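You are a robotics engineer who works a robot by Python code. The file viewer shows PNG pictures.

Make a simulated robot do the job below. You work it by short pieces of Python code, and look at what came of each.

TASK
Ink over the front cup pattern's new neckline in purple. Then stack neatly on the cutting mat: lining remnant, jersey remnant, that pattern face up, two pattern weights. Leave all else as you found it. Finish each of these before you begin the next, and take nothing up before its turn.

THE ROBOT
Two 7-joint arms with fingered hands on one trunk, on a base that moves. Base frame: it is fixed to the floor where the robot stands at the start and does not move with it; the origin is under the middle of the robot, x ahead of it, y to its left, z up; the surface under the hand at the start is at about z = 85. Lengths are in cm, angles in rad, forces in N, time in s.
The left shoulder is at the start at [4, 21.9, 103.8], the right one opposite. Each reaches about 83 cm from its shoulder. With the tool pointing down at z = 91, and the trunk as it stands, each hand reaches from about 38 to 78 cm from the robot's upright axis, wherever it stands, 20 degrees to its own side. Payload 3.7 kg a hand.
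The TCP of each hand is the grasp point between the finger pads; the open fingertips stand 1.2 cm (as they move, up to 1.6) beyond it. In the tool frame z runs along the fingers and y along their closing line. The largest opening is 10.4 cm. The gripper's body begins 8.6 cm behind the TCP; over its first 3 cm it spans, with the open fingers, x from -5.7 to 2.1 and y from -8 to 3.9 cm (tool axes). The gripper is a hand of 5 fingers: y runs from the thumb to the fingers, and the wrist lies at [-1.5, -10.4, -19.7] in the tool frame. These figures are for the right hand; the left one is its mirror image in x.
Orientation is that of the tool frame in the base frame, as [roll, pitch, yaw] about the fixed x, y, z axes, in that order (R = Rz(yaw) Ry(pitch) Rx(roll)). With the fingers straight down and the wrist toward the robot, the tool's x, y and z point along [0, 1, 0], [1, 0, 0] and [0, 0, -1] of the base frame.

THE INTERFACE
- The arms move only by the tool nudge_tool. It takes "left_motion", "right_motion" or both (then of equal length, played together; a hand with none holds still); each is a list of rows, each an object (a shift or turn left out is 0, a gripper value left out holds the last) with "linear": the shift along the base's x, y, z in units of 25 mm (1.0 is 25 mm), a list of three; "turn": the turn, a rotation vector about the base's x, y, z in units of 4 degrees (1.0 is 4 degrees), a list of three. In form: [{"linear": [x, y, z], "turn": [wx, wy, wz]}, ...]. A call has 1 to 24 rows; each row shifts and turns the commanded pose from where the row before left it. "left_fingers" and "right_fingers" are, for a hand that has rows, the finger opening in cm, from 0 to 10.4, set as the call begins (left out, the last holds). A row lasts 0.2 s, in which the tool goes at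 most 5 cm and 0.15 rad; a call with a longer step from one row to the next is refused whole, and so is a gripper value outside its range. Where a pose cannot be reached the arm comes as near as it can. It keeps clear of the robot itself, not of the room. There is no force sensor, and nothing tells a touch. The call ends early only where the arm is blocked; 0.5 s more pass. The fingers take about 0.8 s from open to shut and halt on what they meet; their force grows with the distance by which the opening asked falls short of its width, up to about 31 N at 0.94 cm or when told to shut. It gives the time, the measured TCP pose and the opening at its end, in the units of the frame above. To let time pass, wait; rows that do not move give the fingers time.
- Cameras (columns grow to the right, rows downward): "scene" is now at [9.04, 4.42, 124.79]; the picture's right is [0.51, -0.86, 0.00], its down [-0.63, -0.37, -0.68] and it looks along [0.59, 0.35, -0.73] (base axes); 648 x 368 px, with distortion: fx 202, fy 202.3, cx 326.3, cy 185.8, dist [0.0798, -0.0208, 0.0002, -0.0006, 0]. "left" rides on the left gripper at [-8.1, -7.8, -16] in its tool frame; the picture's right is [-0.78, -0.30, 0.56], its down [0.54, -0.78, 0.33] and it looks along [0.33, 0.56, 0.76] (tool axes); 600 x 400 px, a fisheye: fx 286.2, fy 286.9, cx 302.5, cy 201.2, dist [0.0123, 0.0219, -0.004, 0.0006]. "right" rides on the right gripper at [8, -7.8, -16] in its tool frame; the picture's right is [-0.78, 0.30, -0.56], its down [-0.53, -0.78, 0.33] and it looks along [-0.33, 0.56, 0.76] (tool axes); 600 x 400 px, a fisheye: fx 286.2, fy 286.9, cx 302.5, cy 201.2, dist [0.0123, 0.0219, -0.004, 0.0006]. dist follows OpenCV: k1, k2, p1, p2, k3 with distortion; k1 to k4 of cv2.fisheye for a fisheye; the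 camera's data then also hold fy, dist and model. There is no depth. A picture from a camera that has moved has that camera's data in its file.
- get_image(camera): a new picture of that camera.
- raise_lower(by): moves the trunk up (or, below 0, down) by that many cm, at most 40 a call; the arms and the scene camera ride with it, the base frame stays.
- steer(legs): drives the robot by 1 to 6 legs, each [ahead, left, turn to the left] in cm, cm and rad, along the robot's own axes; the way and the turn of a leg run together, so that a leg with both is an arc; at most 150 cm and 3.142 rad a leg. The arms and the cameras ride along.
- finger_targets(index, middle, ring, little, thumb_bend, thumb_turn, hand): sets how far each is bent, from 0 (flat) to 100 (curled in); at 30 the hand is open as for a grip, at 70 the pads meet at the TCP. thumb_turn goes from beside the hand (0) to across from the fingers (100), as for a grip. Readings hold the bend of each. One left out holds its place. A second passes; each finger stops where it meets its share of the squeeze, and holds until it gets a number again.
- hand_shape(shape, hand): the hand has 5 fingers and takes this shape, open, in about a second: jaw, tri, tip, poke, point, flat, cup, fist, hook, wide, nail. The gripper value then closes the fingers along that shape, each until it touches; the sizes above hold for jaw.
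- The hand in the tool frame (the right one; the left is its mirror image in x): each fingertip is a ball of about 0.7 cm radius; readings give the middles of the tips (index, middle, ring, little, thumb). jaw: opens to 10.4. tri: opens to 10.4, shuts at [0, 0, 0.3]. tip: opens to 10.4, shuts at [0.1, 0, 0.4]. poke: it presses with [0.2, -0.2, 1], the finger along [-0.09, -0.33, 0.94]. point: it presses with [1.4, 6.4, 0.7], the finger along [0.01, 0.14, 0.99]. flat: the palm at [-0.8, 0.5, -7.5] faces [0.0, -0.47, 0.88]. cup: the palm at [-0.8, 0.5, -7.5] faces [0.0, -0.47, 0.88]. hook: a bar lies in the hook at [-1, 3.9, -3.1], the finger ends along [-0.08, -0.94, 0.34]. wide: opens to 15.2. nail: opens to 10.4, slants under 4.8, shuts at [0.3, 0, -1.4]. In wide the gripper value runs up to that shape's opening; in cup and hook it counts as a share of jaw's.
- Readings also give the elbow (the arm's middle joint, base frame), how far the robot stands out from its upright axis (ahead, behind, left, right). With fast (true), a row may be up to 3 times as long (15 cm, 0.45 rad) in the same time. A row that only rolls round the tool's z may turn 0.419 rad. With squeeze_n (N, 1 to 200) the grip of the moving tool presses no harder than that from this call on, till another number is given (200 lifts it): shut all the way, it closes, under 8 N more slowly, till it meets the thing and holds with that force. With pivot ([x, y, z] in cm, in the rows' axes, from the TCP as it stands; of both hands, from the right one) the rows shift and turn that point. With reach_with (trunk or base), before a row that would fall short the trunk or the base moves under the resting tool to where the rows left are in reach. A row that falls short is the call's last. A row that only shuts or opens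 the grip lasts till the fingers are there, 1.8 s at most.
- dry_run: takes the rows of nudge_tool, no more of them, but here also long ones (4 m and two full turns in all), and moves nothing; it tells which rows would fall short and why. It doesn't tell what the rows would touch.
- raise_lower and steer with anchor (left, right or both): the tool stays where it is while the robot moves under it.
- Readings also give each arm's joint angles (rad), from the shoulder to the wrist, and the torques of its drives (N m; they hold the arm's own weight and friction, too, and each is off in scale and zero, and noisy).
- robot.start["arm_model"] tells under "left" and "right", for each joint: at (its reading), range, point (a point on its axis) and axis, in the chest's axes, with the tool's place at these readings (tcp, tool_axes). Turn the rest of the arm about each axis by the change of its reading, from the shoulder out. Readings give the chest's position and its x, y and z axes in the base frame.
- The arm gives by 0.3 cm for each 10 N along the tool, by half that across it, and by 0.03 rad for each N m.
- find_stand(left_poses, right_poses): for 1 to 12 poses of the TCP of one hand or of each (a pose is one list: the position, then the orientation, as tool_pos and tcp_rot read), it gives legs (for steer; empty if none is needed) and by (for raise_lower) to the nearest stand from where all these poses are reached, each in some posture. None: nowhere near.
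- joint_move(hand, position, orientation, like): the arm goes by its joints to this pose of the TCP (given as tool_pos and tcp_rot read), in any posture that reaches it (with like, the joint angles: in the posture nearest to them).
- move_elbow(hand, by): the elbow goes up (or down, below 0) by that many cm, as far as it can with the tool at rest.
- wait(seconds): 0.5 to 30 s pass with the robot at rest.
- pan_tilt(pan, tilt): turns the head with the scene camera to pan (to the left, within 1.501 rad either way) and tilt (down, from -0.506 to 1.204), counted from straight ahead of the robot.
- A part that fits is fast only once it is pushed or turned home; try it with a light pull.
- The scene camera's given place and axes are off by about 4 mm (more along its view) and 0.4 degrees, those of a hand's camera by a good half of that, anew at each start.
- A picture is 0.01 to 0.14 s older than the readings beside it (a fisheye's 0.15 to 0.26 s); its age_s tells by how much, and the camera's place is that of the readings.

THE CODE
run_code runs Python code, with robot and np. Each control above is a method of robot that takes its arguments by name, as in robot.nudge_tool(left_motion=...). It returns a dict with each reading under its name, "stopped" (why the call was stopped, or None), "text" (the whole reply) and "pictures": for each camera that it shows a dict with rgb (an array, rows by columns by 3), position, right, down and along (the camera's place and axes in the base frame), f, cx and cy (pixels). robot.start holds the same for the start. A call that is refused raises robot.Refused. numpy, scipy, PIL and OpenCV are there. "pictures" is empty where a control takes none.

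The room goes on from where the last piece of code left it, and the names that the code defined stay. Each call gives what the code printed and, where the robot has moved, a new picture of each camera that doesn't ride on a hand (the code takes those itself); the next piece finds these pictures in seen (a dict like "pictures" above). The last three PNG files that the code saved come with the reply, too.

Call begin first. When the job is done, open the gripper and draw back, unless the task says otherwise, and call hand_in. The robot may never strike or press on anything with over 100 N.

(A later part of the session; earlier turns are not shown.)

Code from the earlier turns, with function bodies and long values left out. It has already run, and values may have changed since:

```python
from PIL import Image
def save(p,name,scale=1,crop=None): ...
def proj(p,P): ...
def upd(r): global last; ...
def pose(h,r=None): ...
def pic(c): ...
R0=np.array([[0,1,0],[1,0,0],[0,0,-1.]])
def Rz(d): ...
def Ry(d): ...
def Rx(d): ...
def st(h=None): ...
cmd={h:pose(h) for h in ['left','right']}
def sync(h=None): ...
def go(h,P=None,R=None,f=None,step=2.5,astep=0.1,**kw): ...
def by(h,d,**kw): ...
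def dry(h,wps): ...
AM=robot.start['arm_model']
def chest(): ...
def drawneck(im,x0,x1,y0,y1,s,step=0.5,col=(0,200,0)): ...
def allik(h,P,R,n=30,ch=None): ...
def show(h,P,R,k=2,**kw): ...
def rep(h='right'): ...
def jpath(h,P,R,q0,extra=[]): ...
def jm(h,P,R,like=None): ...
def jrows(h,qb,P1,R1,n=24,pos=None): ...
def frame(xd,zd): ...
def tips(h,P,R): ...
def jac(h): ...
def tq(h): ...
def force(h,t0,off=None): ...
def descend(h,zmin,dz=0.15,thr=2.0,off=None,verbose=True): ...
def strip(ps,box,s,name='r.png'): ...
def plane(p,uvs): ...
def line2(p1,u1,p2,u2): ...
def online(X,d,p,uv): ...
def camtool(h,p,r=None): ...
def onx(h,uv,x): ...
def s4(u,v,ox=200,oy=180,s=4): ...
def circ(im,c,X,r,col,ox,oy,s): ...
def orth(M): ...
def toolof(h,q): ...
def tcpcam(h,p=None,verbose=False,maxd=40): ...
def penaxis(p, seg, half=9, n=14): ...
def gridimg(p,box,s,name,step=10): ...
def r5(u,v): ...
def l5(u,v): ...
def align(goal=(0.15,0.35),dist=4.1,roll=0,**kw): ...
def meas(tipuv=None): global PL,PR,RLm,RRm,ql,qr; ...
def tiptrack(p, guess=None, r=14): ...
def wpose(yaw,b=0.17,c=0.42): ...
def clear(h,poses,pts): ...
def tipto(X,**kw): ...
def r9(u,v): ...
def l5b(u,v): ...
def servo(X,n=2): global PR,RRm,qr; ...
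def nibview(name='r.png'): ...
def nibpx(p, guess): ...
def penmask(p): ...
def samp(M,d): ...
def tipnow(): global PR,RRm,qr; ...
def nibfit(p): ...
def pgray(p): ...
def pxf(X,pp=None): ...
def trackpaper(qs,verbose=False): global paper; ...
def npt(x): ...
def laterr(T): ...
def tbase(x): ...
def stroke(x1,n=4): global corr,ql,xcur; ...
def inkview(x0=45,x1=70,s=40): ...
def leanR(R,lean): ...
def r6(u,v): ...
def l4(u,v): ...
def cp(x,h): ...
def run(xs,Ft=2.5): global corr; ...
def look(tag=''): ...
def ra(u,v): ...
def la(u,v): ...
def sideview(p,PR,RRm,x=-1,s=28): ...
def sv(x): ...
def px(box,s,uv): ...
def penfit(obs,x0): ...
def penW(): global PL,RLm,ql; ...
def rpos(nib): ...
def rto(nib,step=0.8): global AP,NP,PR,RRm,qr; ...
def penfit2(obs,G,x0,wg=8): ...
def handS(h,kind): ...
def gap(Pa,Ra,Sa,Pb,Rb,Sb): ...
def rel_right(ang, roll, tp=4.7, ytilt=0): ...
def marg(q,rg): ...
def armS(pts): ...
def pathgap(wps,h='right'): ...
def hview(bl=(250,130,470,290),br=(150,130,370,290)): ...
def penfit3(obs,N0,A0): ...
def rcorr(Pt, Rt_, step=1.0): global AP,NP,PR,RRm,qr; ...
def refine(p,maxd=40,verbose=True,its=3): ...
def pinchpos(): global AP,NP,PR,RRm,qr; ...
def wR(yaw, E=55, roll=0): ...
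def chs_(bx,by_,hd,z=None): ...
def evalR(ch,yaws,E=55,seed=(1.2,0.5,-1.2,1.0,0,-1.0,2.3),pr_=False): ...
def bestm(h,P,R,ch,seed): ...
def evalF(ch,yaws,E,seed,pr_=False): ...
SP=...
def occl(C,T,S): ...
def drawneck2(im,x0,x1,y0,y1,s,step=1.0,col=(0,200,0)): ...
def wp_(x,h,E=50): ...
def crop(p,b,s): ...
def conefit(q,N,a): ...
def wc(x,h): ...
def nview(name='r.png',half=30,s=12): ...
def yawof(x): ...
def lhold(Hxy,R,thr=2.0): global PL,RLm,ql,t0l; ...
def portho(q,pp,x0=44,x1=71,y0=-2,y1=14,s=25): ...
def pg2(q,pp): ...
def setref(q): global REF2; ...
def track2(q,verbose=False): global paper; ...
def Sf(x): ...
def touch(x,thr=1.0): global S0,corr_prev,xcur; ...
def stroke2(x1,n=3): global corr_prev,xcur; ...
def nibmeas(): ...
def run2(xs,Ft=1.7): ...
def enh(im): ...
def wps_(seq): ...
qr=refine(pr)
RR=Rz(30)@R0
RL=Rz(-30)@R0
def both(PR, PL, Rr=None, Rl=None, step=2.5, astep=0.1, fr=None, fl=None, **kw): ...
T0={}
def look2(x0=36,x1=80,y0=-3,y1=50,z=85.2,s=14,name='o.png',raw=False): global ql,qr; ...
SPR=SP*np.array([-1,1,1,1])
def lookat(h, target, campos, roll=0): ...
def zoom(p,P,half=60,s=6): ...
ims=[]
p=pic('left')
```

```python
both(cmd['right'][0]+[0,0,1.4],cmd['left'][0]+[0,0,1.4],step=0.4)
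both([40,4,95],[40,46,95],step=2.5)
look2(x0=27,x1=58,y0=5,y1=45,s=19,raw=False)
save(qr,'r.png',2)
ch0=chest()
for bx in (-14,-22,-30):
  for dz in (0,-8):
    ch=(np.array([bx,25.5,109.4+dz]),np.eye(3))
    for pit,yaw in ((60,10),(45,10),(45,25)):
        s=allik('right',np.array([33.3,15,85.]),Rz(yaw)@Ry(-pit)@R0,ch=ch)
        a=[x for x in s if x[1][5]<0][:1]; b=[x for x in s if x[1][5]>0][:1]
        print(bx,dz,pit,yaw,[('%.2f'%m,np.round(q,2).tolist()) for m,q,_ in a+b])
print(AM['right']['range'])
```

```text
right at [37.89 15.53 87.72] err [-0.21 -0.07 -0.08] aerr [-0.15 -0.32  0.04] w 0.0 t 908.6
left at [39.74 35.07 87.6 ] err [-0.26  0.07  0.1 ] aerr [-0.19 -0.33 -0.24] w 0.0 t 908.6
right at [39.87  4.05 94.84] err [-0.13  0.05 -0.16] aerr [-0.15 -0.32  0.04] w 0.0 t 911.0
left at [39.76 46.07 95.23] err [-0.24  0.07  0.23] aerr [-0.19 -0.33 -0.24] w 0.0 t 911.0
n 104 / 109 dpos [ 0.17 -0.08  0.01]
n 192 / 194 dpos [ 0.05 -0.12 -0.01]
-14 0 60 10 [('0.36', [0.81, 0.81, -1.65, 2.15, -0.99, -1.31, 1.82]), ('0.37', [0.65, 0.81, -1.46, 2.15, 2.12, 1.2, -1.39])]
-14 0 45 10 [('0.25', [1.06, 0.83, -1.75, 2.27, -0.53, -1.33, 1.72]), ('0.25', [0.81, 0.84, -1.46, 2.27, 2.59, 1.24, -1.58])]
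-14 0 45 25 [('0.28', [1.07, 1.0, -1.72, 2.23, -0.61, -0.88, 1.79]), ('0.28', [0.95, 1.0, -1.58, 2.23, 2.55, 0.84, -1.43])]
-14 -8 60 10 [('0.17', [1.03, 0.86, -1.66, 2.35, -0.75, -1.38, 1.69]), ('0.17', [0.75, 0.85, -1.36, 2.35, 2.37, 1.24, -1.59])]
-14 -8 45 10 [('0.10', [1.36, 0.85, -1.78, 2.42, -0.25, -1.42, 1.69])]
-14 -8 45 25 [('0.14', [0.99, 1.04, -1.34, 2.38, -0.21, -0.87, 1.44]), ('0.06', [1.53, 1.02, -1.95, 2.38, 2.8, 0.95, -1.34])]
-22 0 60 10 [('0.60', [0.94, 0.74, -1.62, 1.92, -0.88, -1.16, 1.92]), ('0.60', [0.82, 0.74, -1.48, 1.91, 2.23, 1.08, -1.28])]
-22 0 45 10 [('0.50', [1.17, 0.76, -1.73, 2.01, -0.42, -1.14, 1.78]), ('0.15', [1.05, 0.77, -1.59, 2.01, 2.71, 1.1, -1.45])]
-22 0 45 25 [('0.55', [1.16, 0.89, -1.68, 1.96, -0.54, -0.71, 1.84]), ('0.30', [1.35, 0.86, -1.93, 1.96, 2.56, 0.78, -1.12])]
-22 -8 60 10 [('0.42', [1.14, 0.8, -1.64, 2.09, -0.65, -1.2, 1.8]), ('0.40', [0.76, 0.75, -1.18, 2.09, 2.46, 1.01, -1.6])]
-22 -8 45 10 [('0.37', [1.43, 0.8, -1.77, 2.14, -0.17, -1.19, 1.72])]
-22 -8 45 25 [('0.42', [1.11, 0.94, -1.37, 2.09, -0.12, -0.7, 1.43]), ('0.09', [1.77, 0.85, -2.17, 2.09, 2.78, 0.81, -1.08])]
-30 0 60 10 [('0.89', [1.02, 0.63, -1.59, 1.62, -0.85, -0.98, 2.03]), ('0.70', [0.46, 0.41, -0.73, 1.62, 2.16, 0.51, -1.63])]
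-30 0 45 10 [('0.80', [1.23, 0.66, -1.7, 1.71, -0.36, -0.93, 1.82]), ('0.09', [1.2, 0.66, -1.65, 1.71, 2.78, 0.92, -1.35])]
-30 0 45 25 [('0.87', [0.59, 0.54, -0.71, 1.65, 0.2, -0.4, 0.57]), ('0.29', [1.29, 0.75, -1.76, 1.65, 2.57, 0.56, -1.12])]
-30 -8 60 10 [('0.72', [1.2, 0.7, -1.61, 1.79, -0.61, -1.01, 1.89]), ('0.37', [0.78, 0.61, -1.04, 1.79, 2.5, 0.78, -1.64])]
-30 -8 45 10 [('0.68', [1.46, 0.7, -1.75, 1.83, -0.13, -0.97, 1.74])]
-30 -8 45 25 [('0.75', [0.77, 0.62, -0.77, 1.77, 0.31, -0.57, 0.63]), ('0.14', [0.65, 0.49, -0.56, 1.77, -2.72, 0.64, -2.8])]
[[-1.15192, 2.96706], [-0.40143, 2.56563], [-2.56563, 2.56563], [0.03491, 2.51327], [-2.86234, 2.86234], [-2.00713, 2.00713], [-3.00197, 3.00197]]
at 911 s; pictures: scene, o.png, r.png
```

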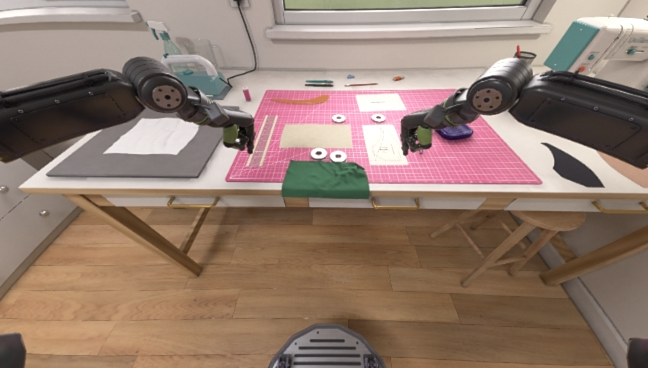

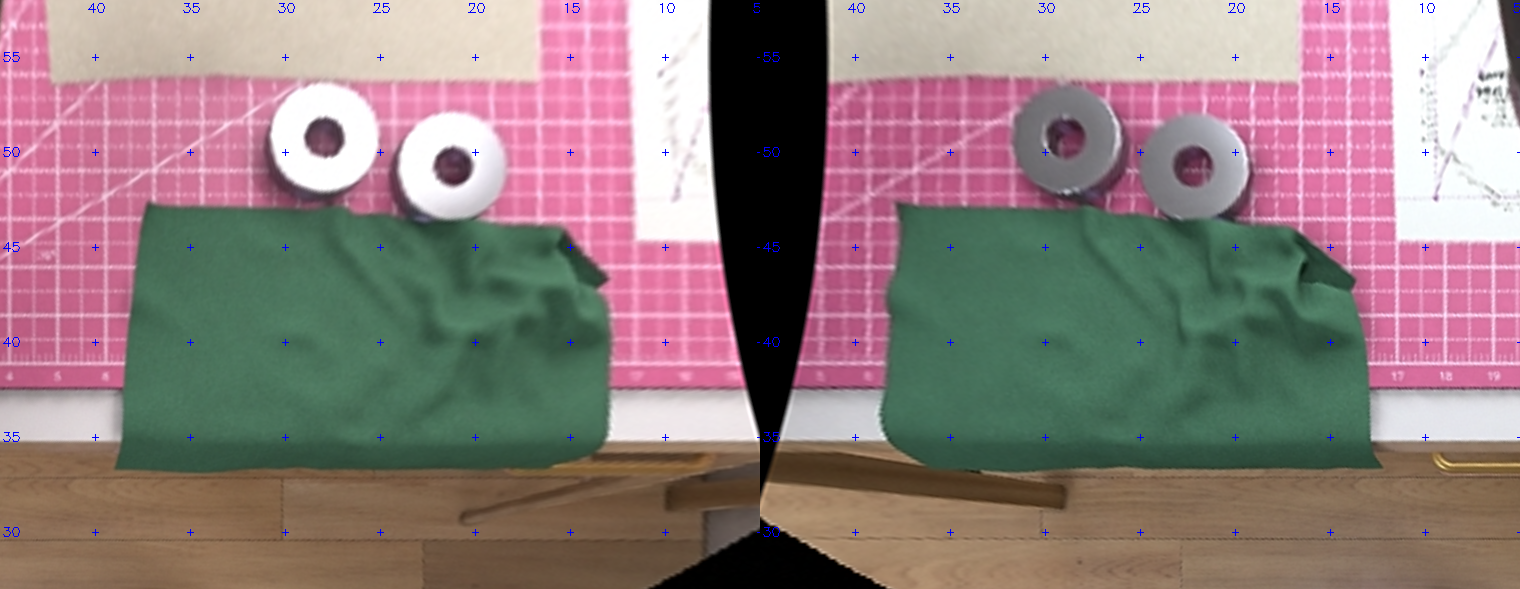

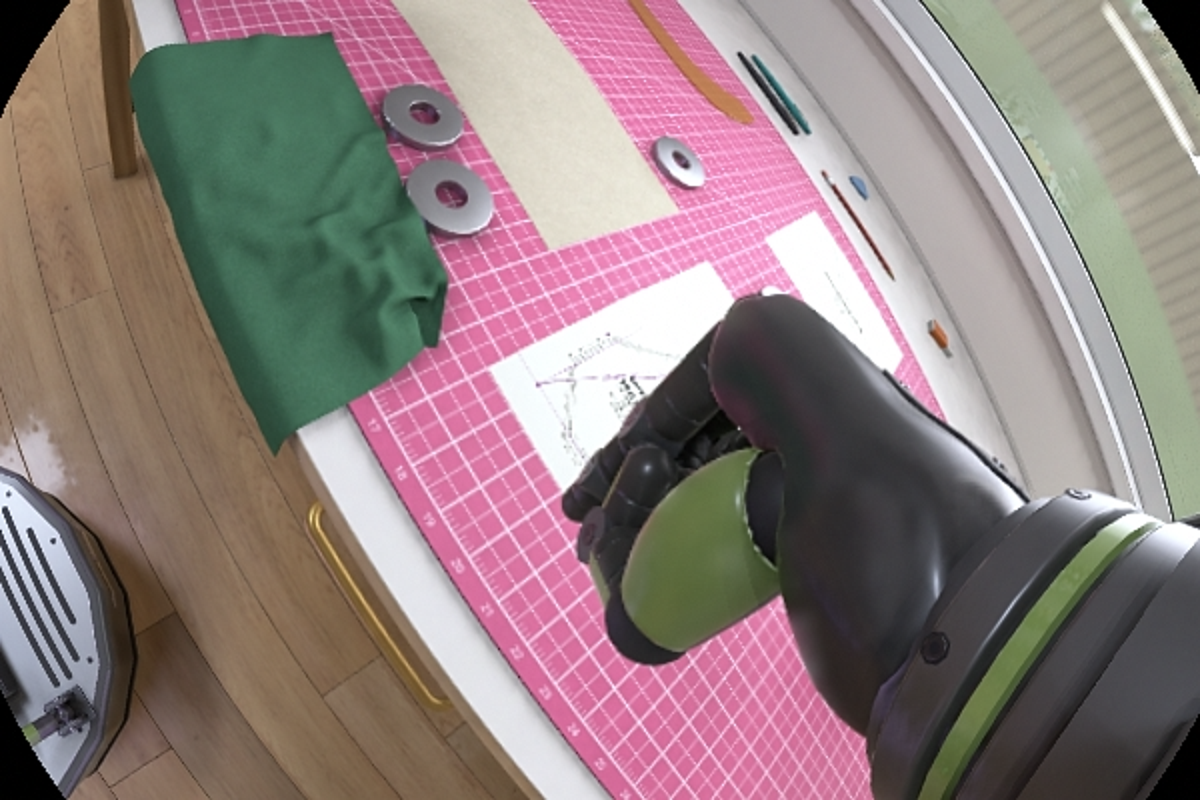

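```python
ims=[]
for P,R in (([51,6,89],Rz(30)@R0),([48,2,88.5],Rx(30)@Rz(50)@R0),([41,4,89],Rx(25)@Rz(10)@R0)):
    go('right',P,R,step=2.5,verbose=False); p=pic('right'); ims.append(zoom(p,[43.5,15,86],half=48,s=7))
go('right',[42,0,95],RR,verbose=False)
go('left',[50,25,90],Rz(-50)@R0,verbose=False); p=pic('left'); ims.append(zoom(p,[43.5,15,86],half=48,s=7))
Image.fromarray(np.vstack([np.hstack(ims[:2]),np.hstack(ims[2:])])).save('z.png')
```

```text
at 922 s; pictures: scene, z.png
```

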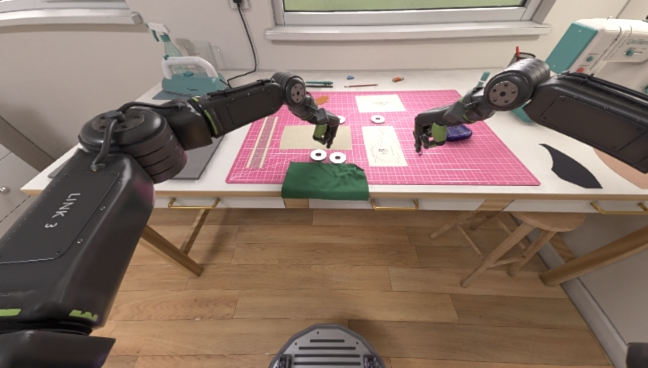

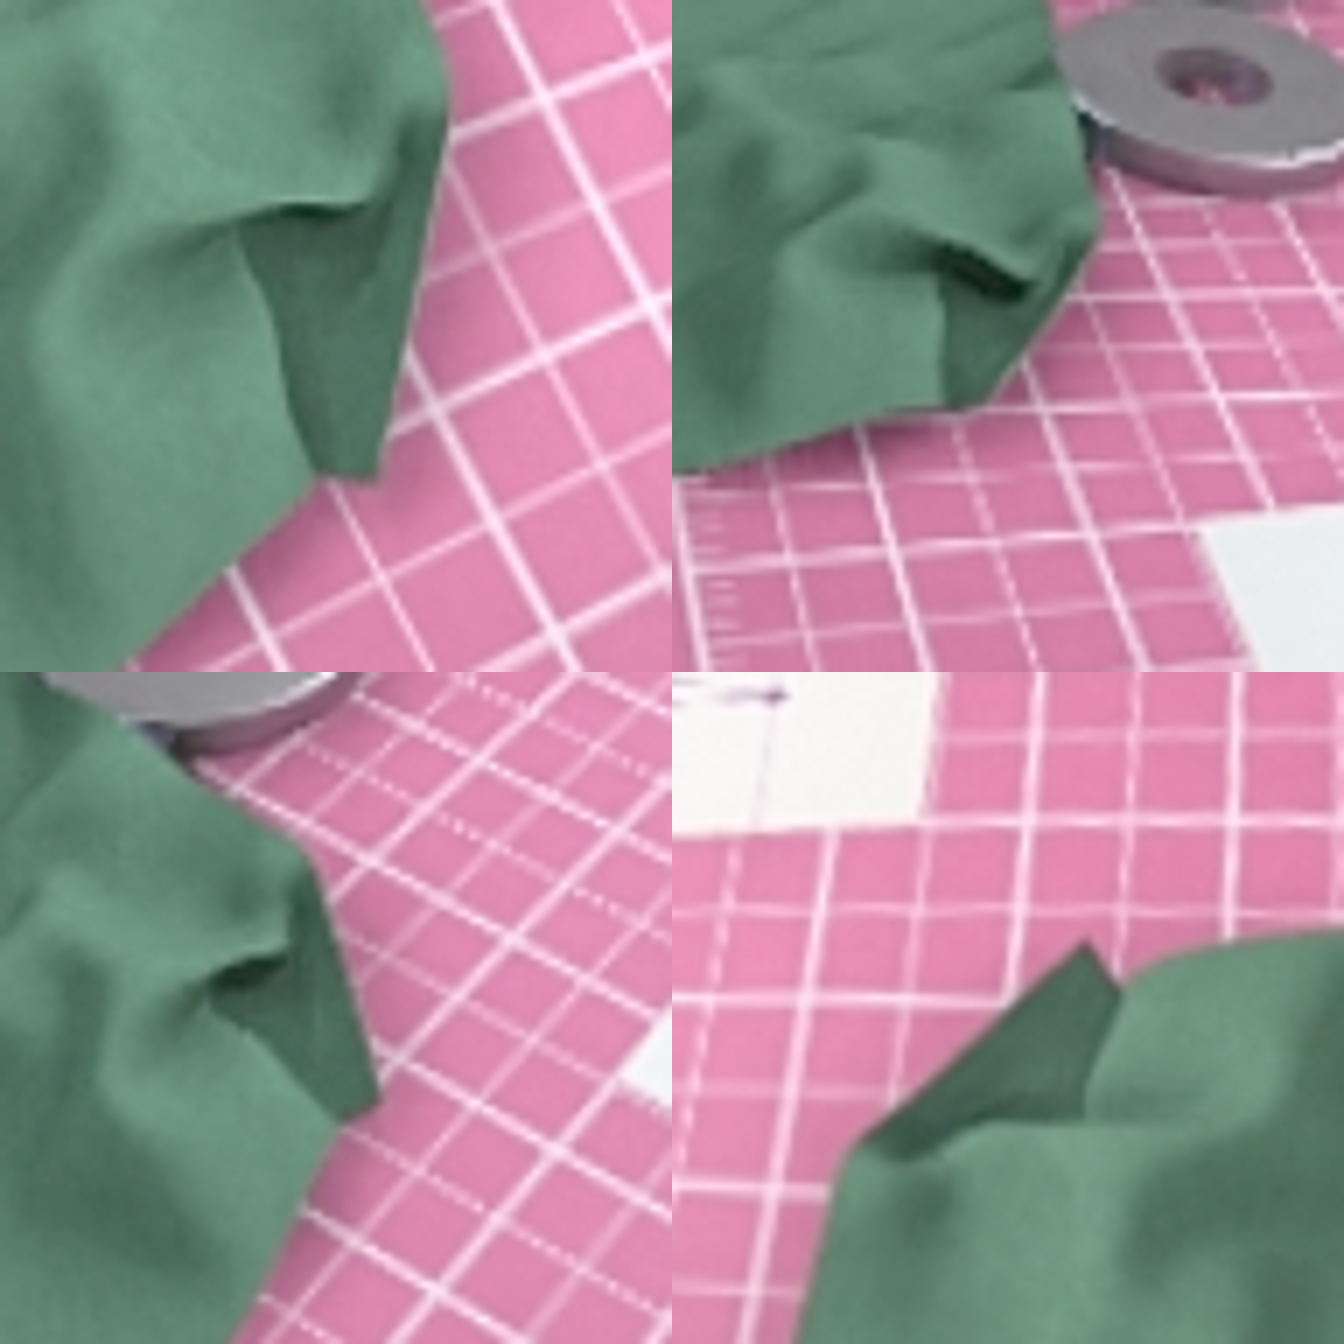

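```python
go('left',[42,28,92],RL,verbose=False)
Rl=Rx(-10)@Rz(-30)@R0; Rr=Rx(12)@Rz(45)@R0
print(gap(np.array([38.8,20.5,86.3]),Rl,SP,np.array([44,14.2,86.3]),Rr,SPR))
look2(x0=36,x1=52,y0=8,y1=26,s=40,z=85.35)
both([43.9,13.9,89],[38.9,20.5,89],Rr,Rl,step=2.5)
both([43.9,13.9,87.8],[38.9,20.5,87.1],step=1)
for h in ('right','left'):
    try:
        P,R,q=tcpcam(h,verbose=True); print(h,P,'tip',tips(h,P,R)[0]); save(q,h[0]+'.png',2)
    except Exception as e: print(h,e); save(pic(h),h[0]+'.png',2)
```

```text
(np.float64(4.275514986413476), (np.int64(3), np.int64(3)))
n 171 / 172 dpos [ 0.22 -0.26  0.07]
n 223 / 225 dpos [ 0.09 -0.32  0.01]
right at [43.71 13.75 89.04] err [-0.19 -0.15  0.04] aerr [-0.24 -0.29  0.38] w 0.0 t 925.5
left at [38.74 20.44 88.97] err [-0.16 -0.06 -0.03] aerr [ 0.16  0.06 -0.17] w 0.0 t 925.5
right at [43.71 13.67 87.77] err [-0.19 -0.23 -0.03] aerr [-0.24 -0.29  0.38] w 0.0 t 926.4
left at [38.7  20.42 87.1 ] err [-0.2  -0.08  0.  ] aerr [ 0.11  0.09 -0.17] w 0.0 t 926.4
n 39 / 39 dpos [ 0.22 -0.23 -0.18]
right [43.81 13.65 87.58] tip [43.61 13.87 87.26]
n 155 / 155 dpos [ 0.41 -0.07  0.  ]
left [39.11 20.43 87.05] tip [38.9  20.09 86.8 ]
at 926 s; pictures: scene, o.png, r.png, l.png
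```

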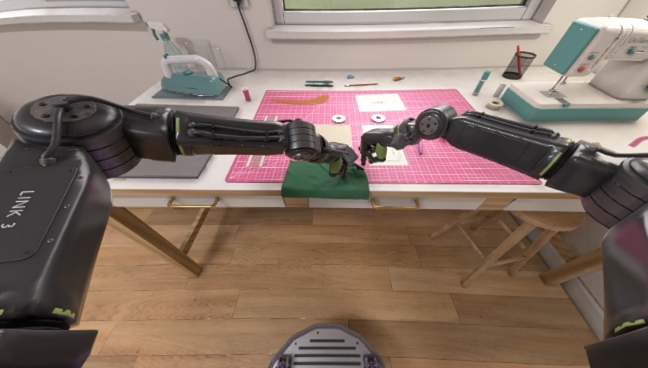

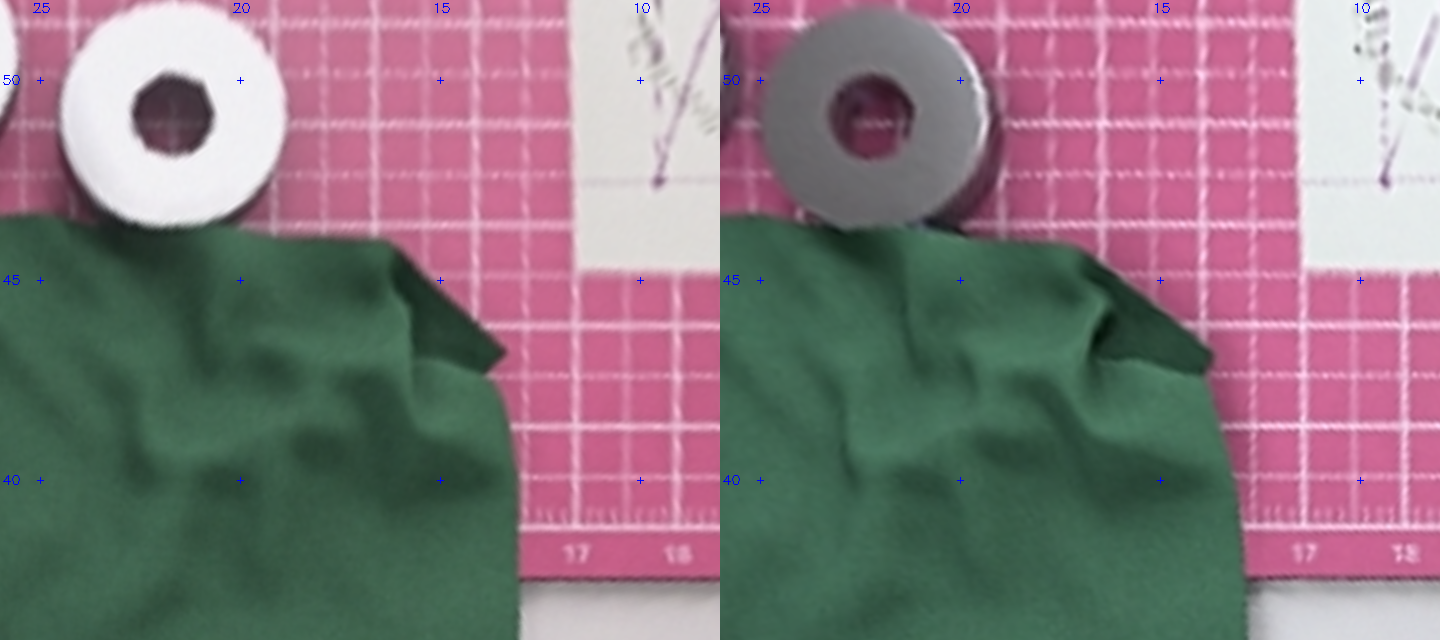

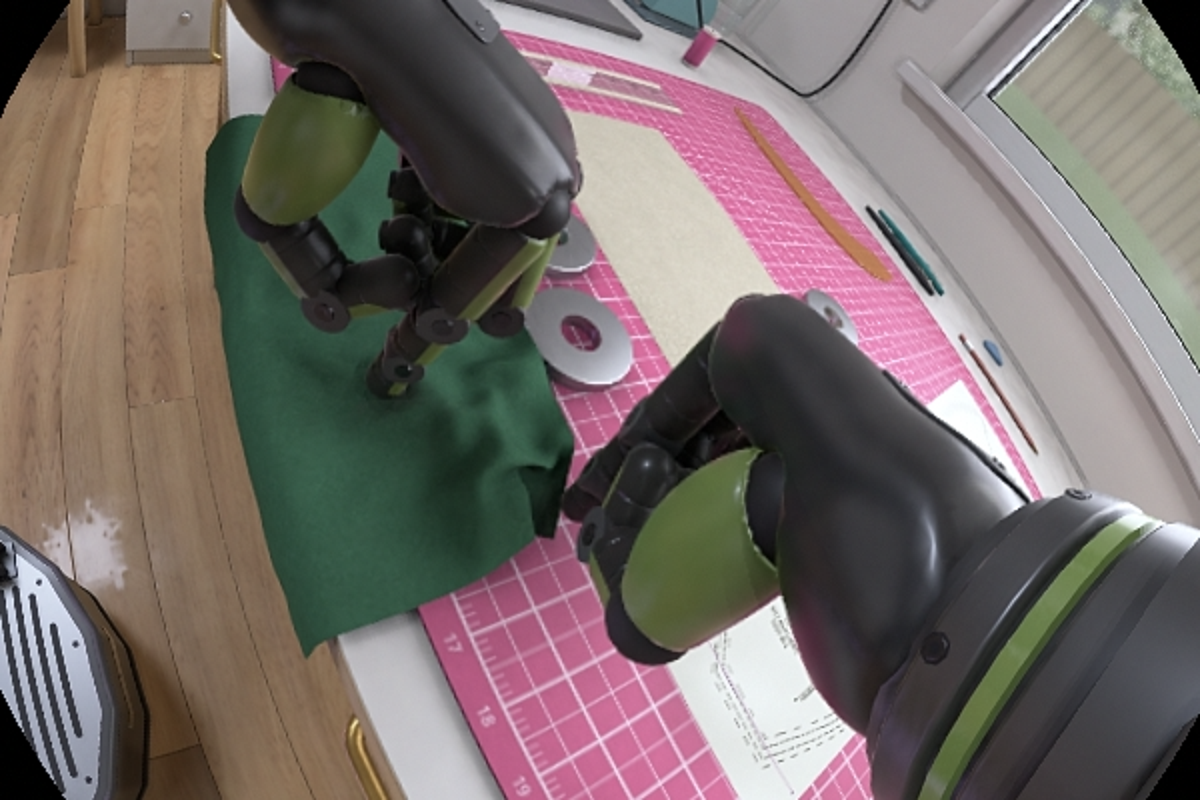

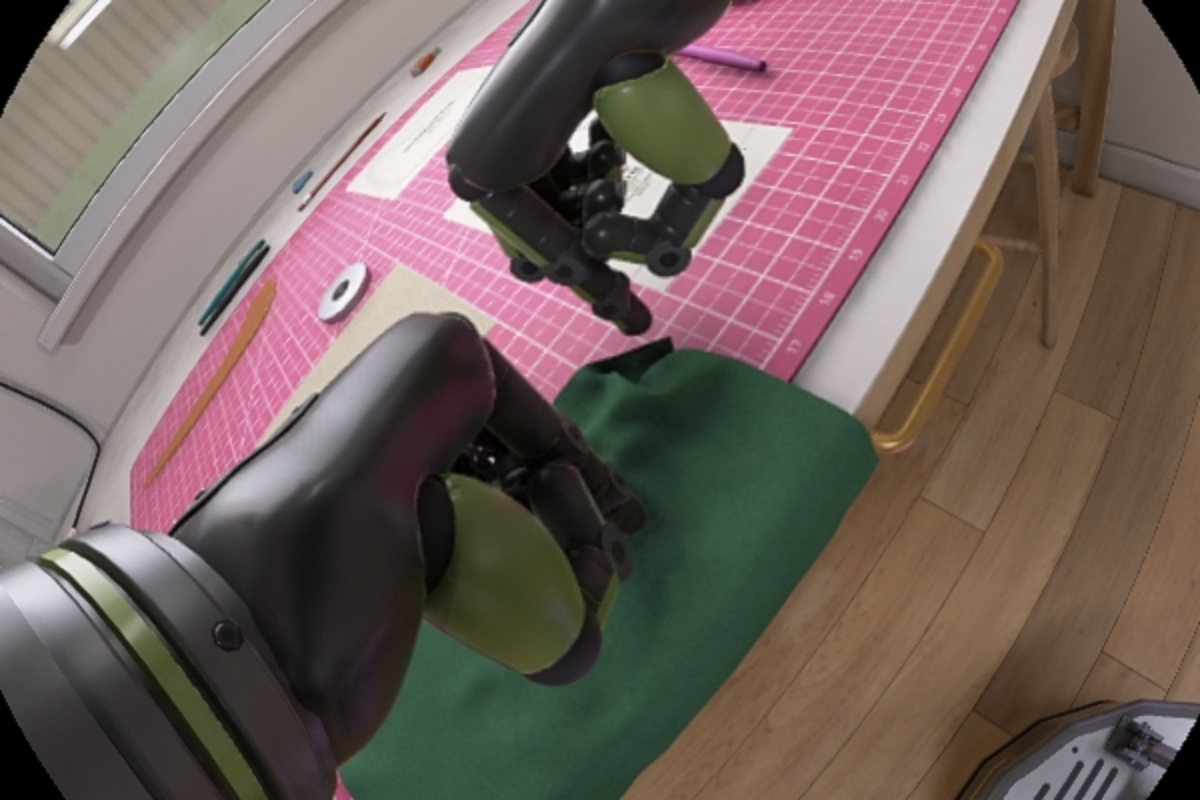

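```python
go('right',[43.85,14.7,87.5],step=0.5)
h='left'; by(h,[0,0,-0.3],verbose=False); T0[h]=tq(h); print(descend(h,85.8,dz=0.15,thr=2.5))
h='right'; by(h,[0,0,-0.5],step=0.25,verbose=False); T0[h]=tq(h); print(descend(h,85.8,dz=0.15,thr=2.5))
a=zoom(pic('left'),[44,15,86],half=70,s=5)
by('right',[2.6,-1.0,-0.03],step=0.3)
b=zoom(pic('left'),[44,15,86],half=70,s=5)
Image.fromarray(np.hstack([a,b])).save('z.png'); save(pic('right'),'r.png',2)
```

```text
right at [43.6  14.55 87.41] err [-0.25 -0.15 -0.09] aerr [-0.24 -0.29  0.38] w 0.0 t 927.4
cmd z 86.50 read 86.35 F [ 0.94 -0.67 -0.72]
cmd z 86.35 read 86.35 F [ 1.23 -1.29 -0.54]
cmd z 86.20 read 86.21 F [ 1.67 -1.53  0.4 ]
cmd z 86.05 read 86.23 F [0.29 0.53 4.48]
True
cmd z 86.70 read 86.45 F [-0.02 -0.2   0.15]
cmd z 86.55 read 86.23 F [0.69 0.36 0.37]
cmd z 86.40 read 86.23 F [0.1  0.03 1.97]
cmd z 86.25 read 86.24 F [-0.68 -0.53  3.63]
True
right at [46.21 13.74 86.23] err [-0.24  0.04  0.01] aerr [-0.04 -0.24  0.42] w 0.0 t 936.9
at 937 s; pictures: scene, z.png, r.png
```

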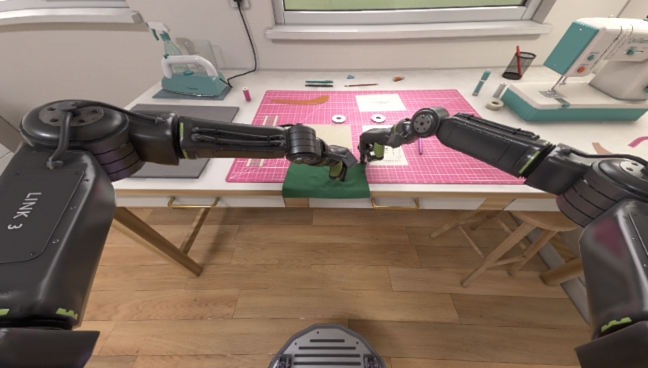

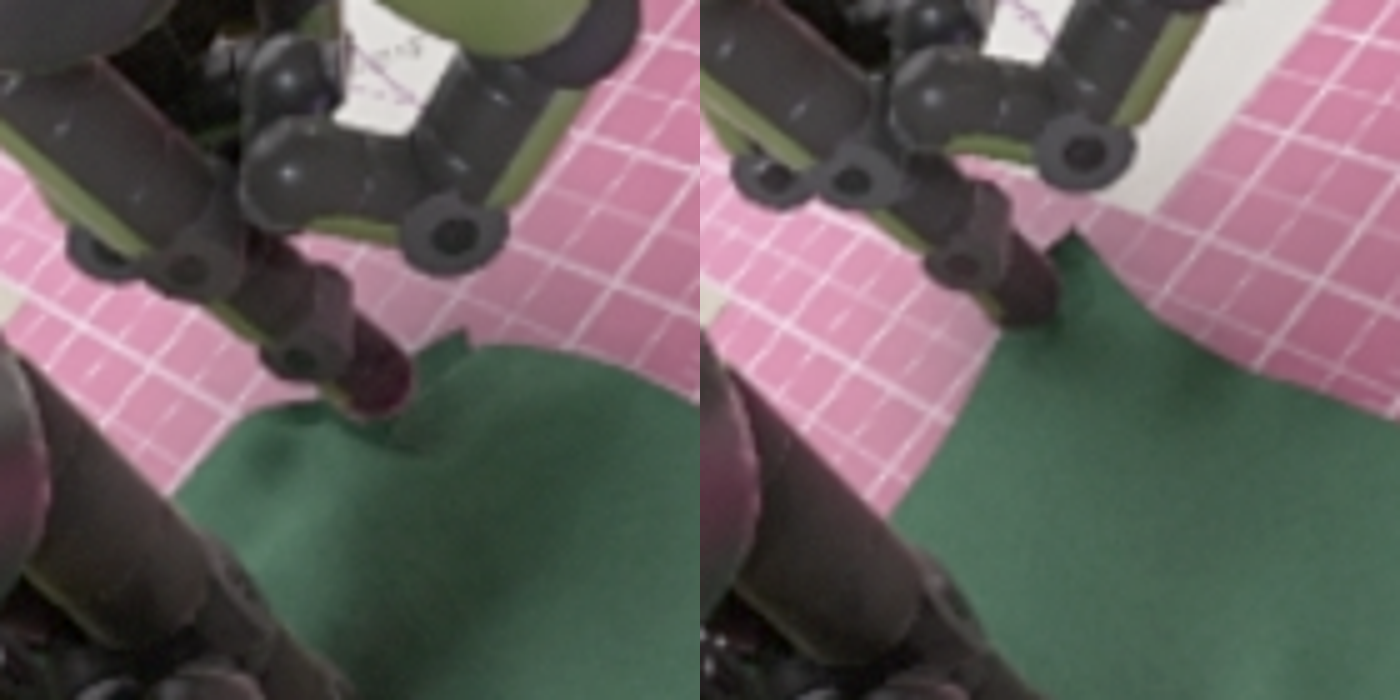

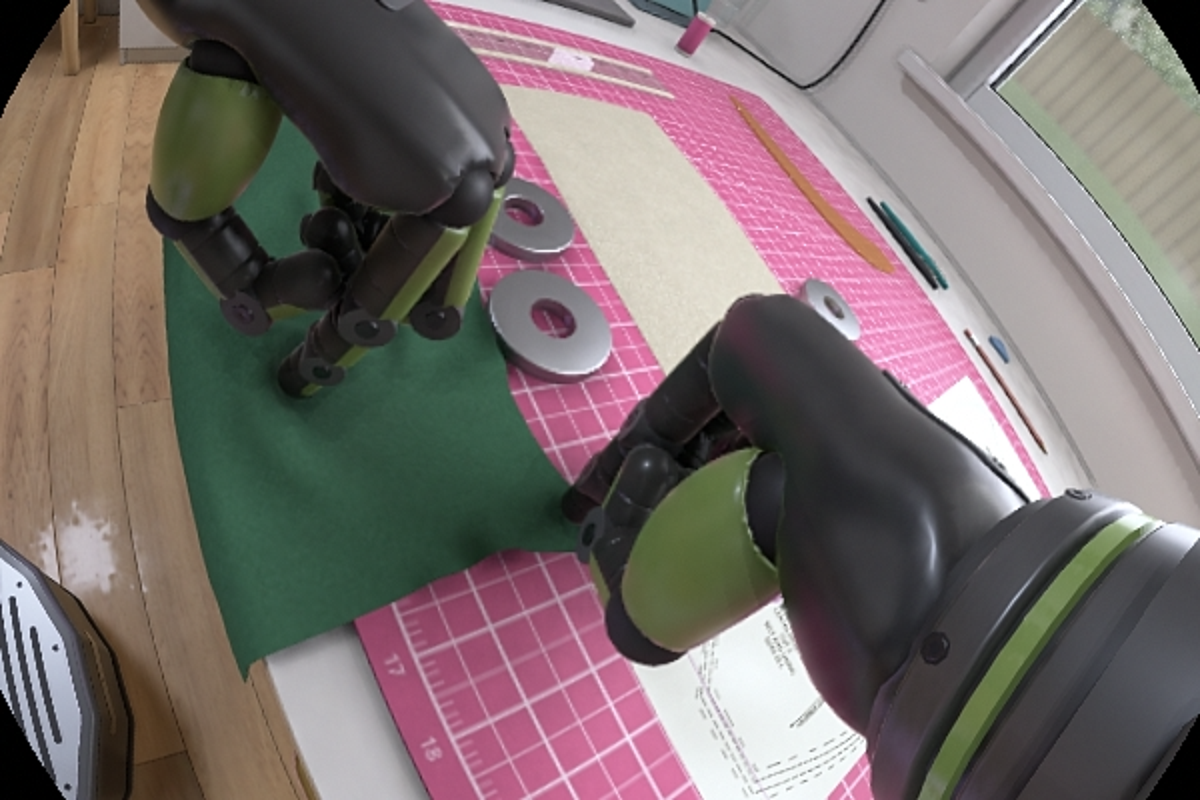

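```python
by('right',[0.7,0.2,0],step=0.3)
both(cmd['right'][0]+[0,0,1.4],cmd['left'][0]+[0,0,1.4],step=0.4)
both([42,5,95],[42,45,95],RR,RL,step=2.5)
look2(x0=27,x1=72,y0=5,y1=45,s=19,raw=True)
```

```text
right at [46.82 13.76 86.2 ] err [-0.33 -0.14 -0.02] aerr [-0.08 -0.36  0.47] w 0.0 t 937.8
right at [47.12 13.82 87.46] err [-0.03 -0.08 -0.16] aerr [-0.16 -0.45  0.47] w 0.0 t 939.2
left at [38.74 20.54 87.5 ] err [-0.16  0.04  0.05] aerr [ 0.09  0.16 -0.12] w 0.0 t 939.2
right at [41.84  5.09 94.75] err [-0.16  0.09 -0.25] aerr [-0.45 -0.37  0.21] w 0.0 t 942.6
left at [41.76 44.9  95.17] err [-0.24 -0.1   0.17] aerr [ 0.   -0.11 -0.13] w 0.0 t 942.6
n 107 / 110 dpos [ 0.2  -0.02 -0.17]
n 199 / 204 dpos [ 0.03 -0.22  0.05]
at 943 s; pictures: scene, o.png, l.png, r.png
```

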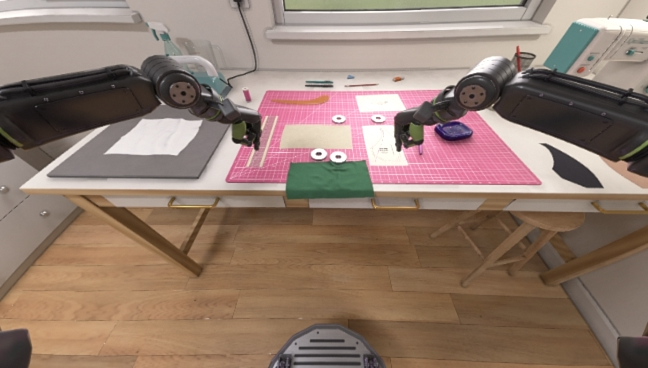

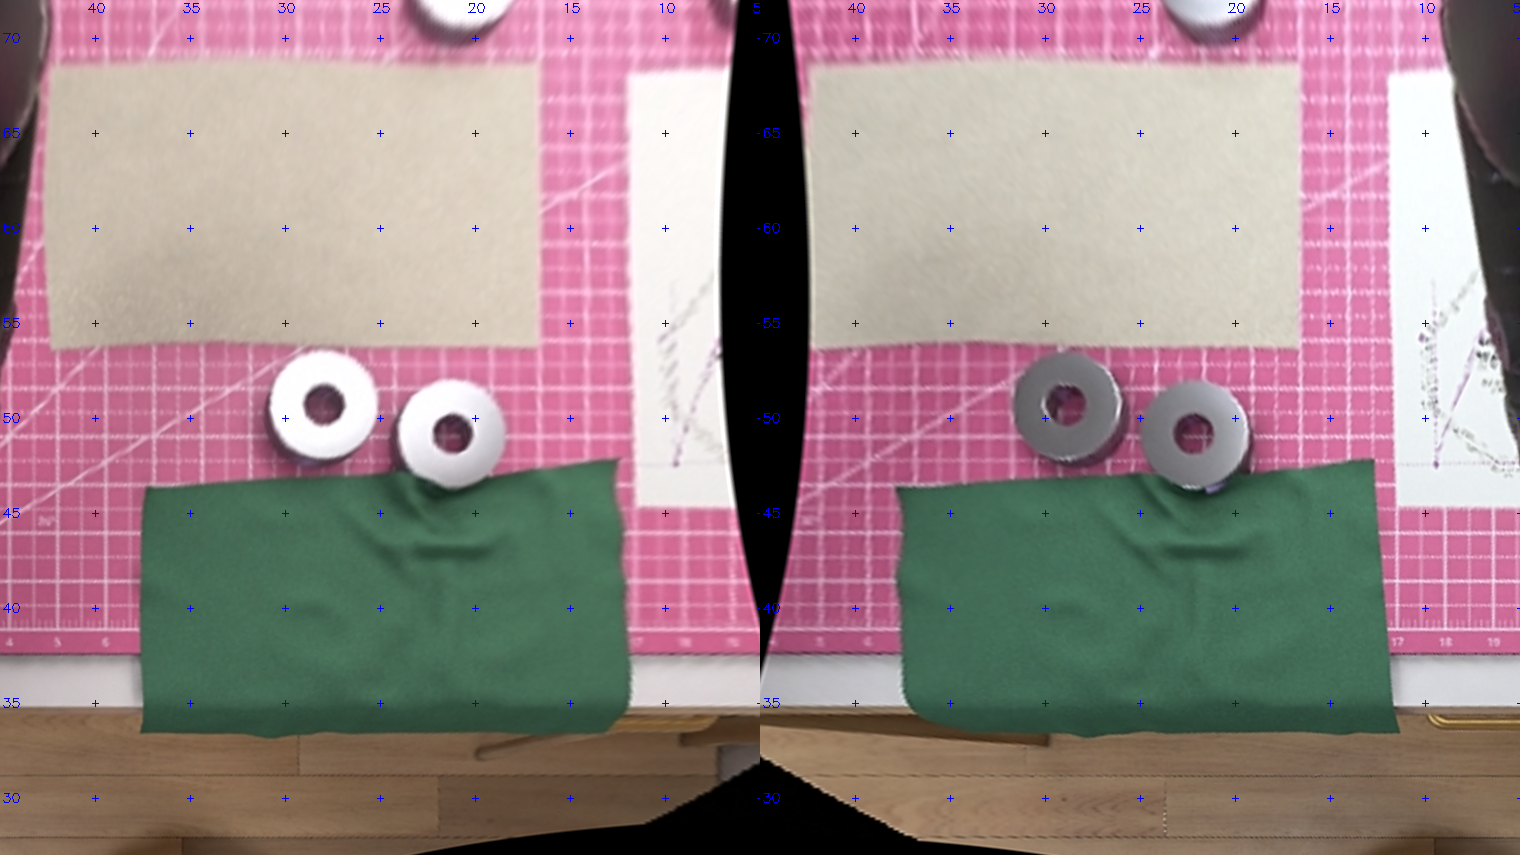

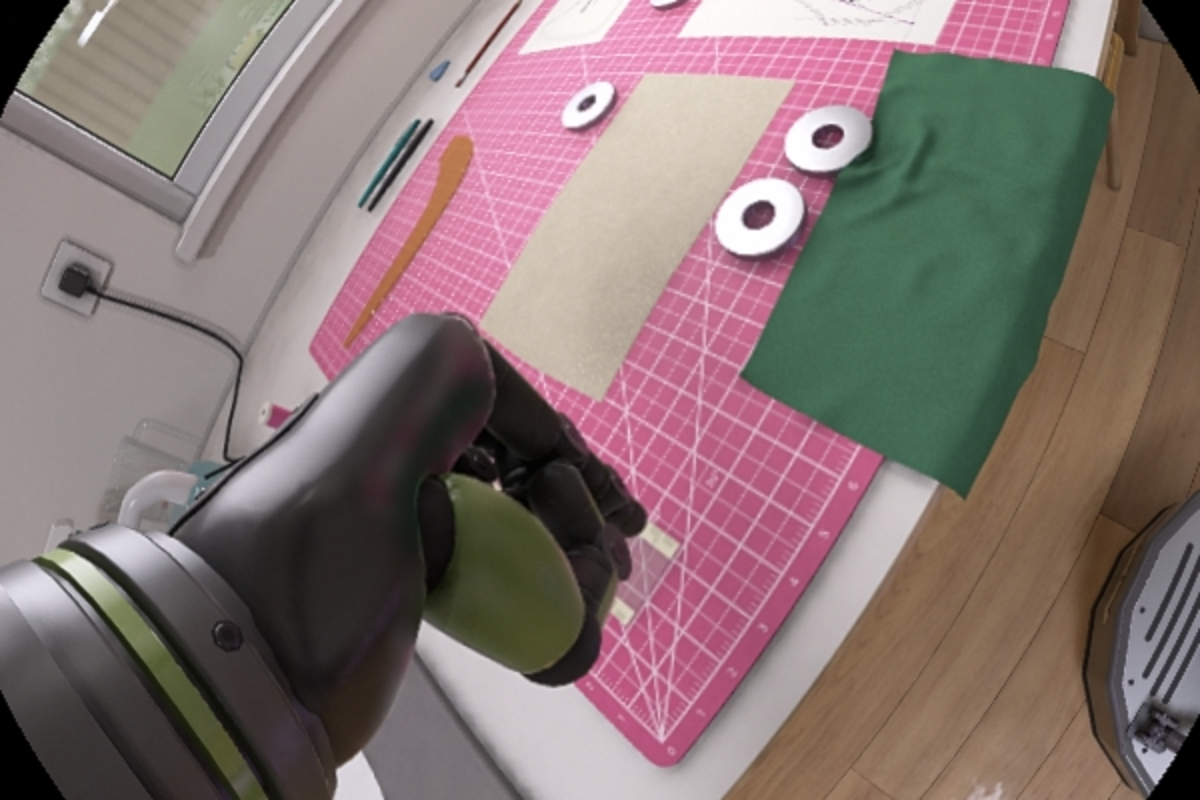

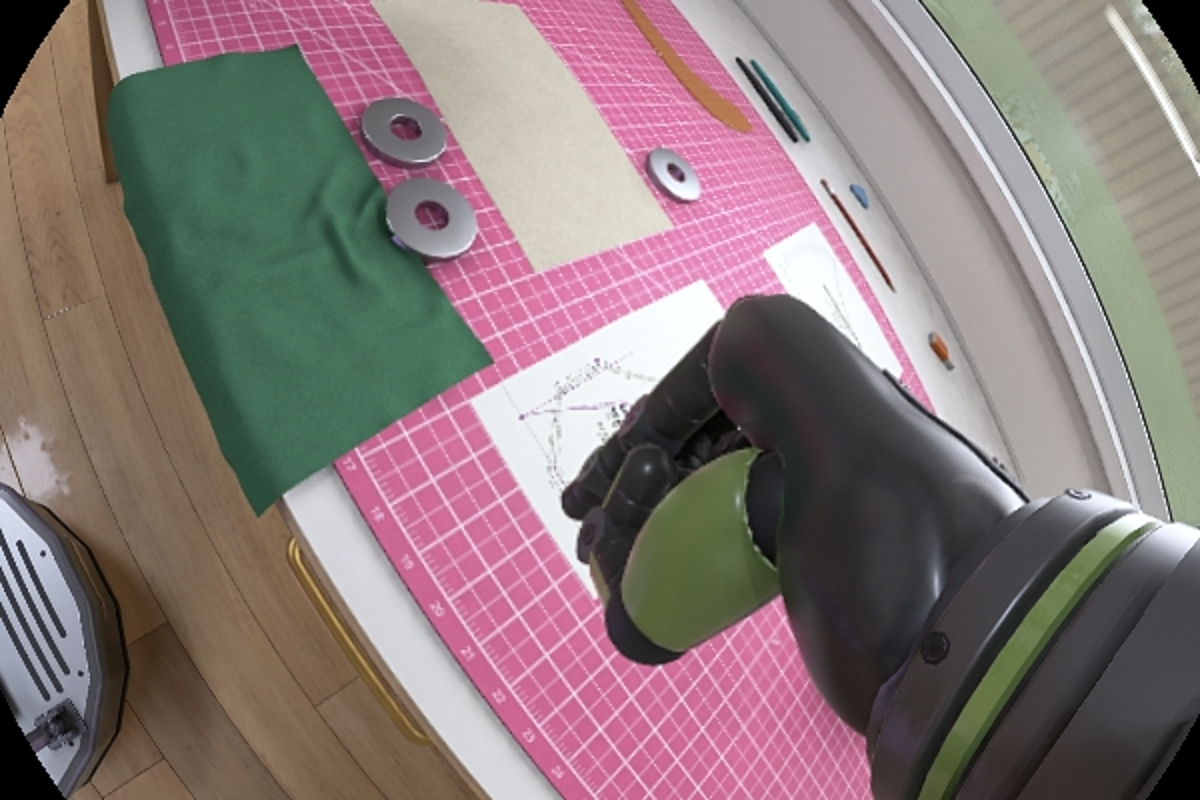

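```python
for h in ('right','left'):
    upd(robot.hand_shape(shape='tri',hand=h))
sync()
both([40,8,96],[40,41.5,96],RR,RL,fr=5.5,fl=5.5,squeeze_n=12)
rep('right'); rep('left')
def RP(h,pit,yaw): return Rz(yaw if h=='right' else -yaw)@Ry(-pit)@R0
for h,y in (('right',13.6),('left',35.8)):
    dy=4.7
    dry(h,[([36,y,96],RP(h,20,25)),([33,y,94],RP(h,40,18)),([30,y,90],RP(h,60,12)),([32,y,85],None),([35,y,85],None),([38,y,102],None),([55,y+dy,102],RP(h,45,12)),([68,y+dy,101],None),([62,y+dy,94],None),([54.5,y+dy,86.8],None)])
```

```text
right at [39.98  7.96 96.  ] err [-0.02 -0.04  0.  ] aerr [0.18 0.14 0.15] w 6.07 t 945.3
left at [40.16 41.47 95.92] err [ 0.16 -0.03 -0.08] aerr [ 0.1  -0.17 -0.13] w 5.91 t 945.3
w 6.07 bend [47.0, 47.0, 95.0, 96.0, 46.0, 99.0] tips [[0.82, 3.78, 0.45], [-0.88, 3.64, 0.37], [-2.53, -0.65, -5.54], [-3.64, -0.82, -6.13], [-0.05, -3.87, 0.29]] tq [13.4, -2.17, 8.82, -2.33, -0.23, 0.65, 0.0]
w 5.91 bend [48.0, 47.0, 95.0, 96.0, 47.0, 99.0] tips [[-0.75, 3.61, 0.39], [0.82, 3.66, 0.41], [2.51, -0.7, -5.44], [3.57, -0.87, -6.12], [0.04, -3.59, 0.29]] tq [13.93, -3.04, 6.43, -1.2, -0.19, 0.66, -0.08]
every row is in reach
right fingertips at the last pose, as now bent (base frame): [[46.6, 38.5, 89.2], [47.5, 37.1, 89.2], [42.3, 31.8, 90.3], [42.4, 30.6, 90.7], [42.5, 34.9, 84.0]]
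every row is in reach
left fingertips at the last pose, as now bent (base frame): [[39.6, 56.9, 88.9], [39.4, 58.6, 89.0], [31.9, 59.0, 90.1], [31.2, 60.0, 90.5], [34.3, 56.9, 83.9]]
at 945 s; pictures: scene
```

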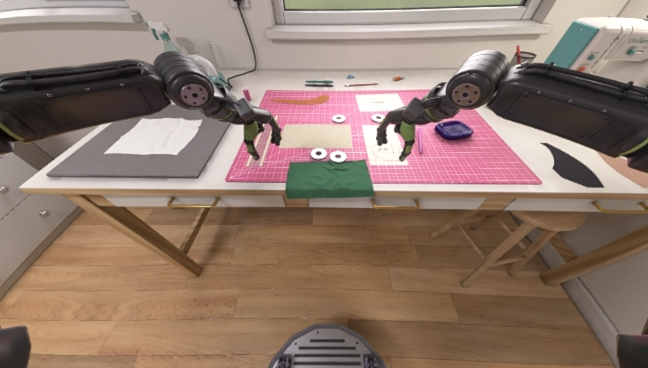

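```python
both([38,12,96],[38,37.5,96],RP('right',20,25),RP('left',20,25))
both([36,13.6,94],[36,35.8,94],RP('right',40,18),RP('left',40,18))
both([33,13.6,91],[33,35.8,91],RP('right',60,12),RP('left',60,12))
both([32.5,13.6,85],[32.5,35.8,85],step=1.5)
st()
for h in ('right','left'):
    print(h,tips(h,*pose(h))[[0,1,4]]); save(pic(h),h[0]+'.png',2)
```

```text
right at [38.09 11.87 96.04] err [ 0.09 -0.13  0.04] aerr [ 0.28  0.22 -0.12] w 5.43 t 946.6
left at [38.13 37.58 95.95] err [ 0.13  0.08 -0.05] aerr [-0.32 -0.01 -0.03] w 5.47 t 946.6
right at [35.98 13.45 94.04] err [-0.02 -0.15  0.04] aerr [-0.03  0.27 -0.05] w 5.43 t 947.9
left at [36.01 35.83 94.02] err [0.01 0.03 0.02] aerr [-0.17  0.21 -0.04] w 5.47 t 947.9
right at [32.96 13.57 91.06] err [-0.04 -0.03  0.06] aerr [0.4  0.06 0.62] w 5.43 t 949.2
left at [32.97 35.96 90.94] err [-0.03  0.16 -0.06] aerr [-0.42 -0.05 -0.19] w 5.47 t 949.2
right at [32.52 13.41 85.13] err [ 0.02 -0.19  0.13] aerr [0.4  0.06 0.62] w 5.43 t 950.5
left at [32.46 35.8  84.88] err [-0.04  0.   -0.12] aerr [-0.36 -0.06  0.04] w 5.47 t 950.5
left [32.46 35.8  84.88] rel [ -6.59 -59.87 -10.66] w 5.47 tri q [1.042, 0.827, -1.936, 2.175, -0.969, -1.4, 1.962] elbow [ 8.98 68.97 97.02]
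right [32.52 13.41 85.13] rel [  6.97 -59.73  11.23] w 5.43 tri q [0.888, 0.885, -1.759, 2.194, -1.007, -1.312, 1.901] elbow [  6.84 -20.14  94.87]
right [[34.36 14.6  87.84]
 [34.67 12.92 87.85]
 [31.05 13.12 81.97]]
left [[34.36 34.61 87.62]
 [34.7  36.21 87.76]
 [30.97 36.14 81.62]]
at 951 s; pictures: scene, r.png, l.png
```

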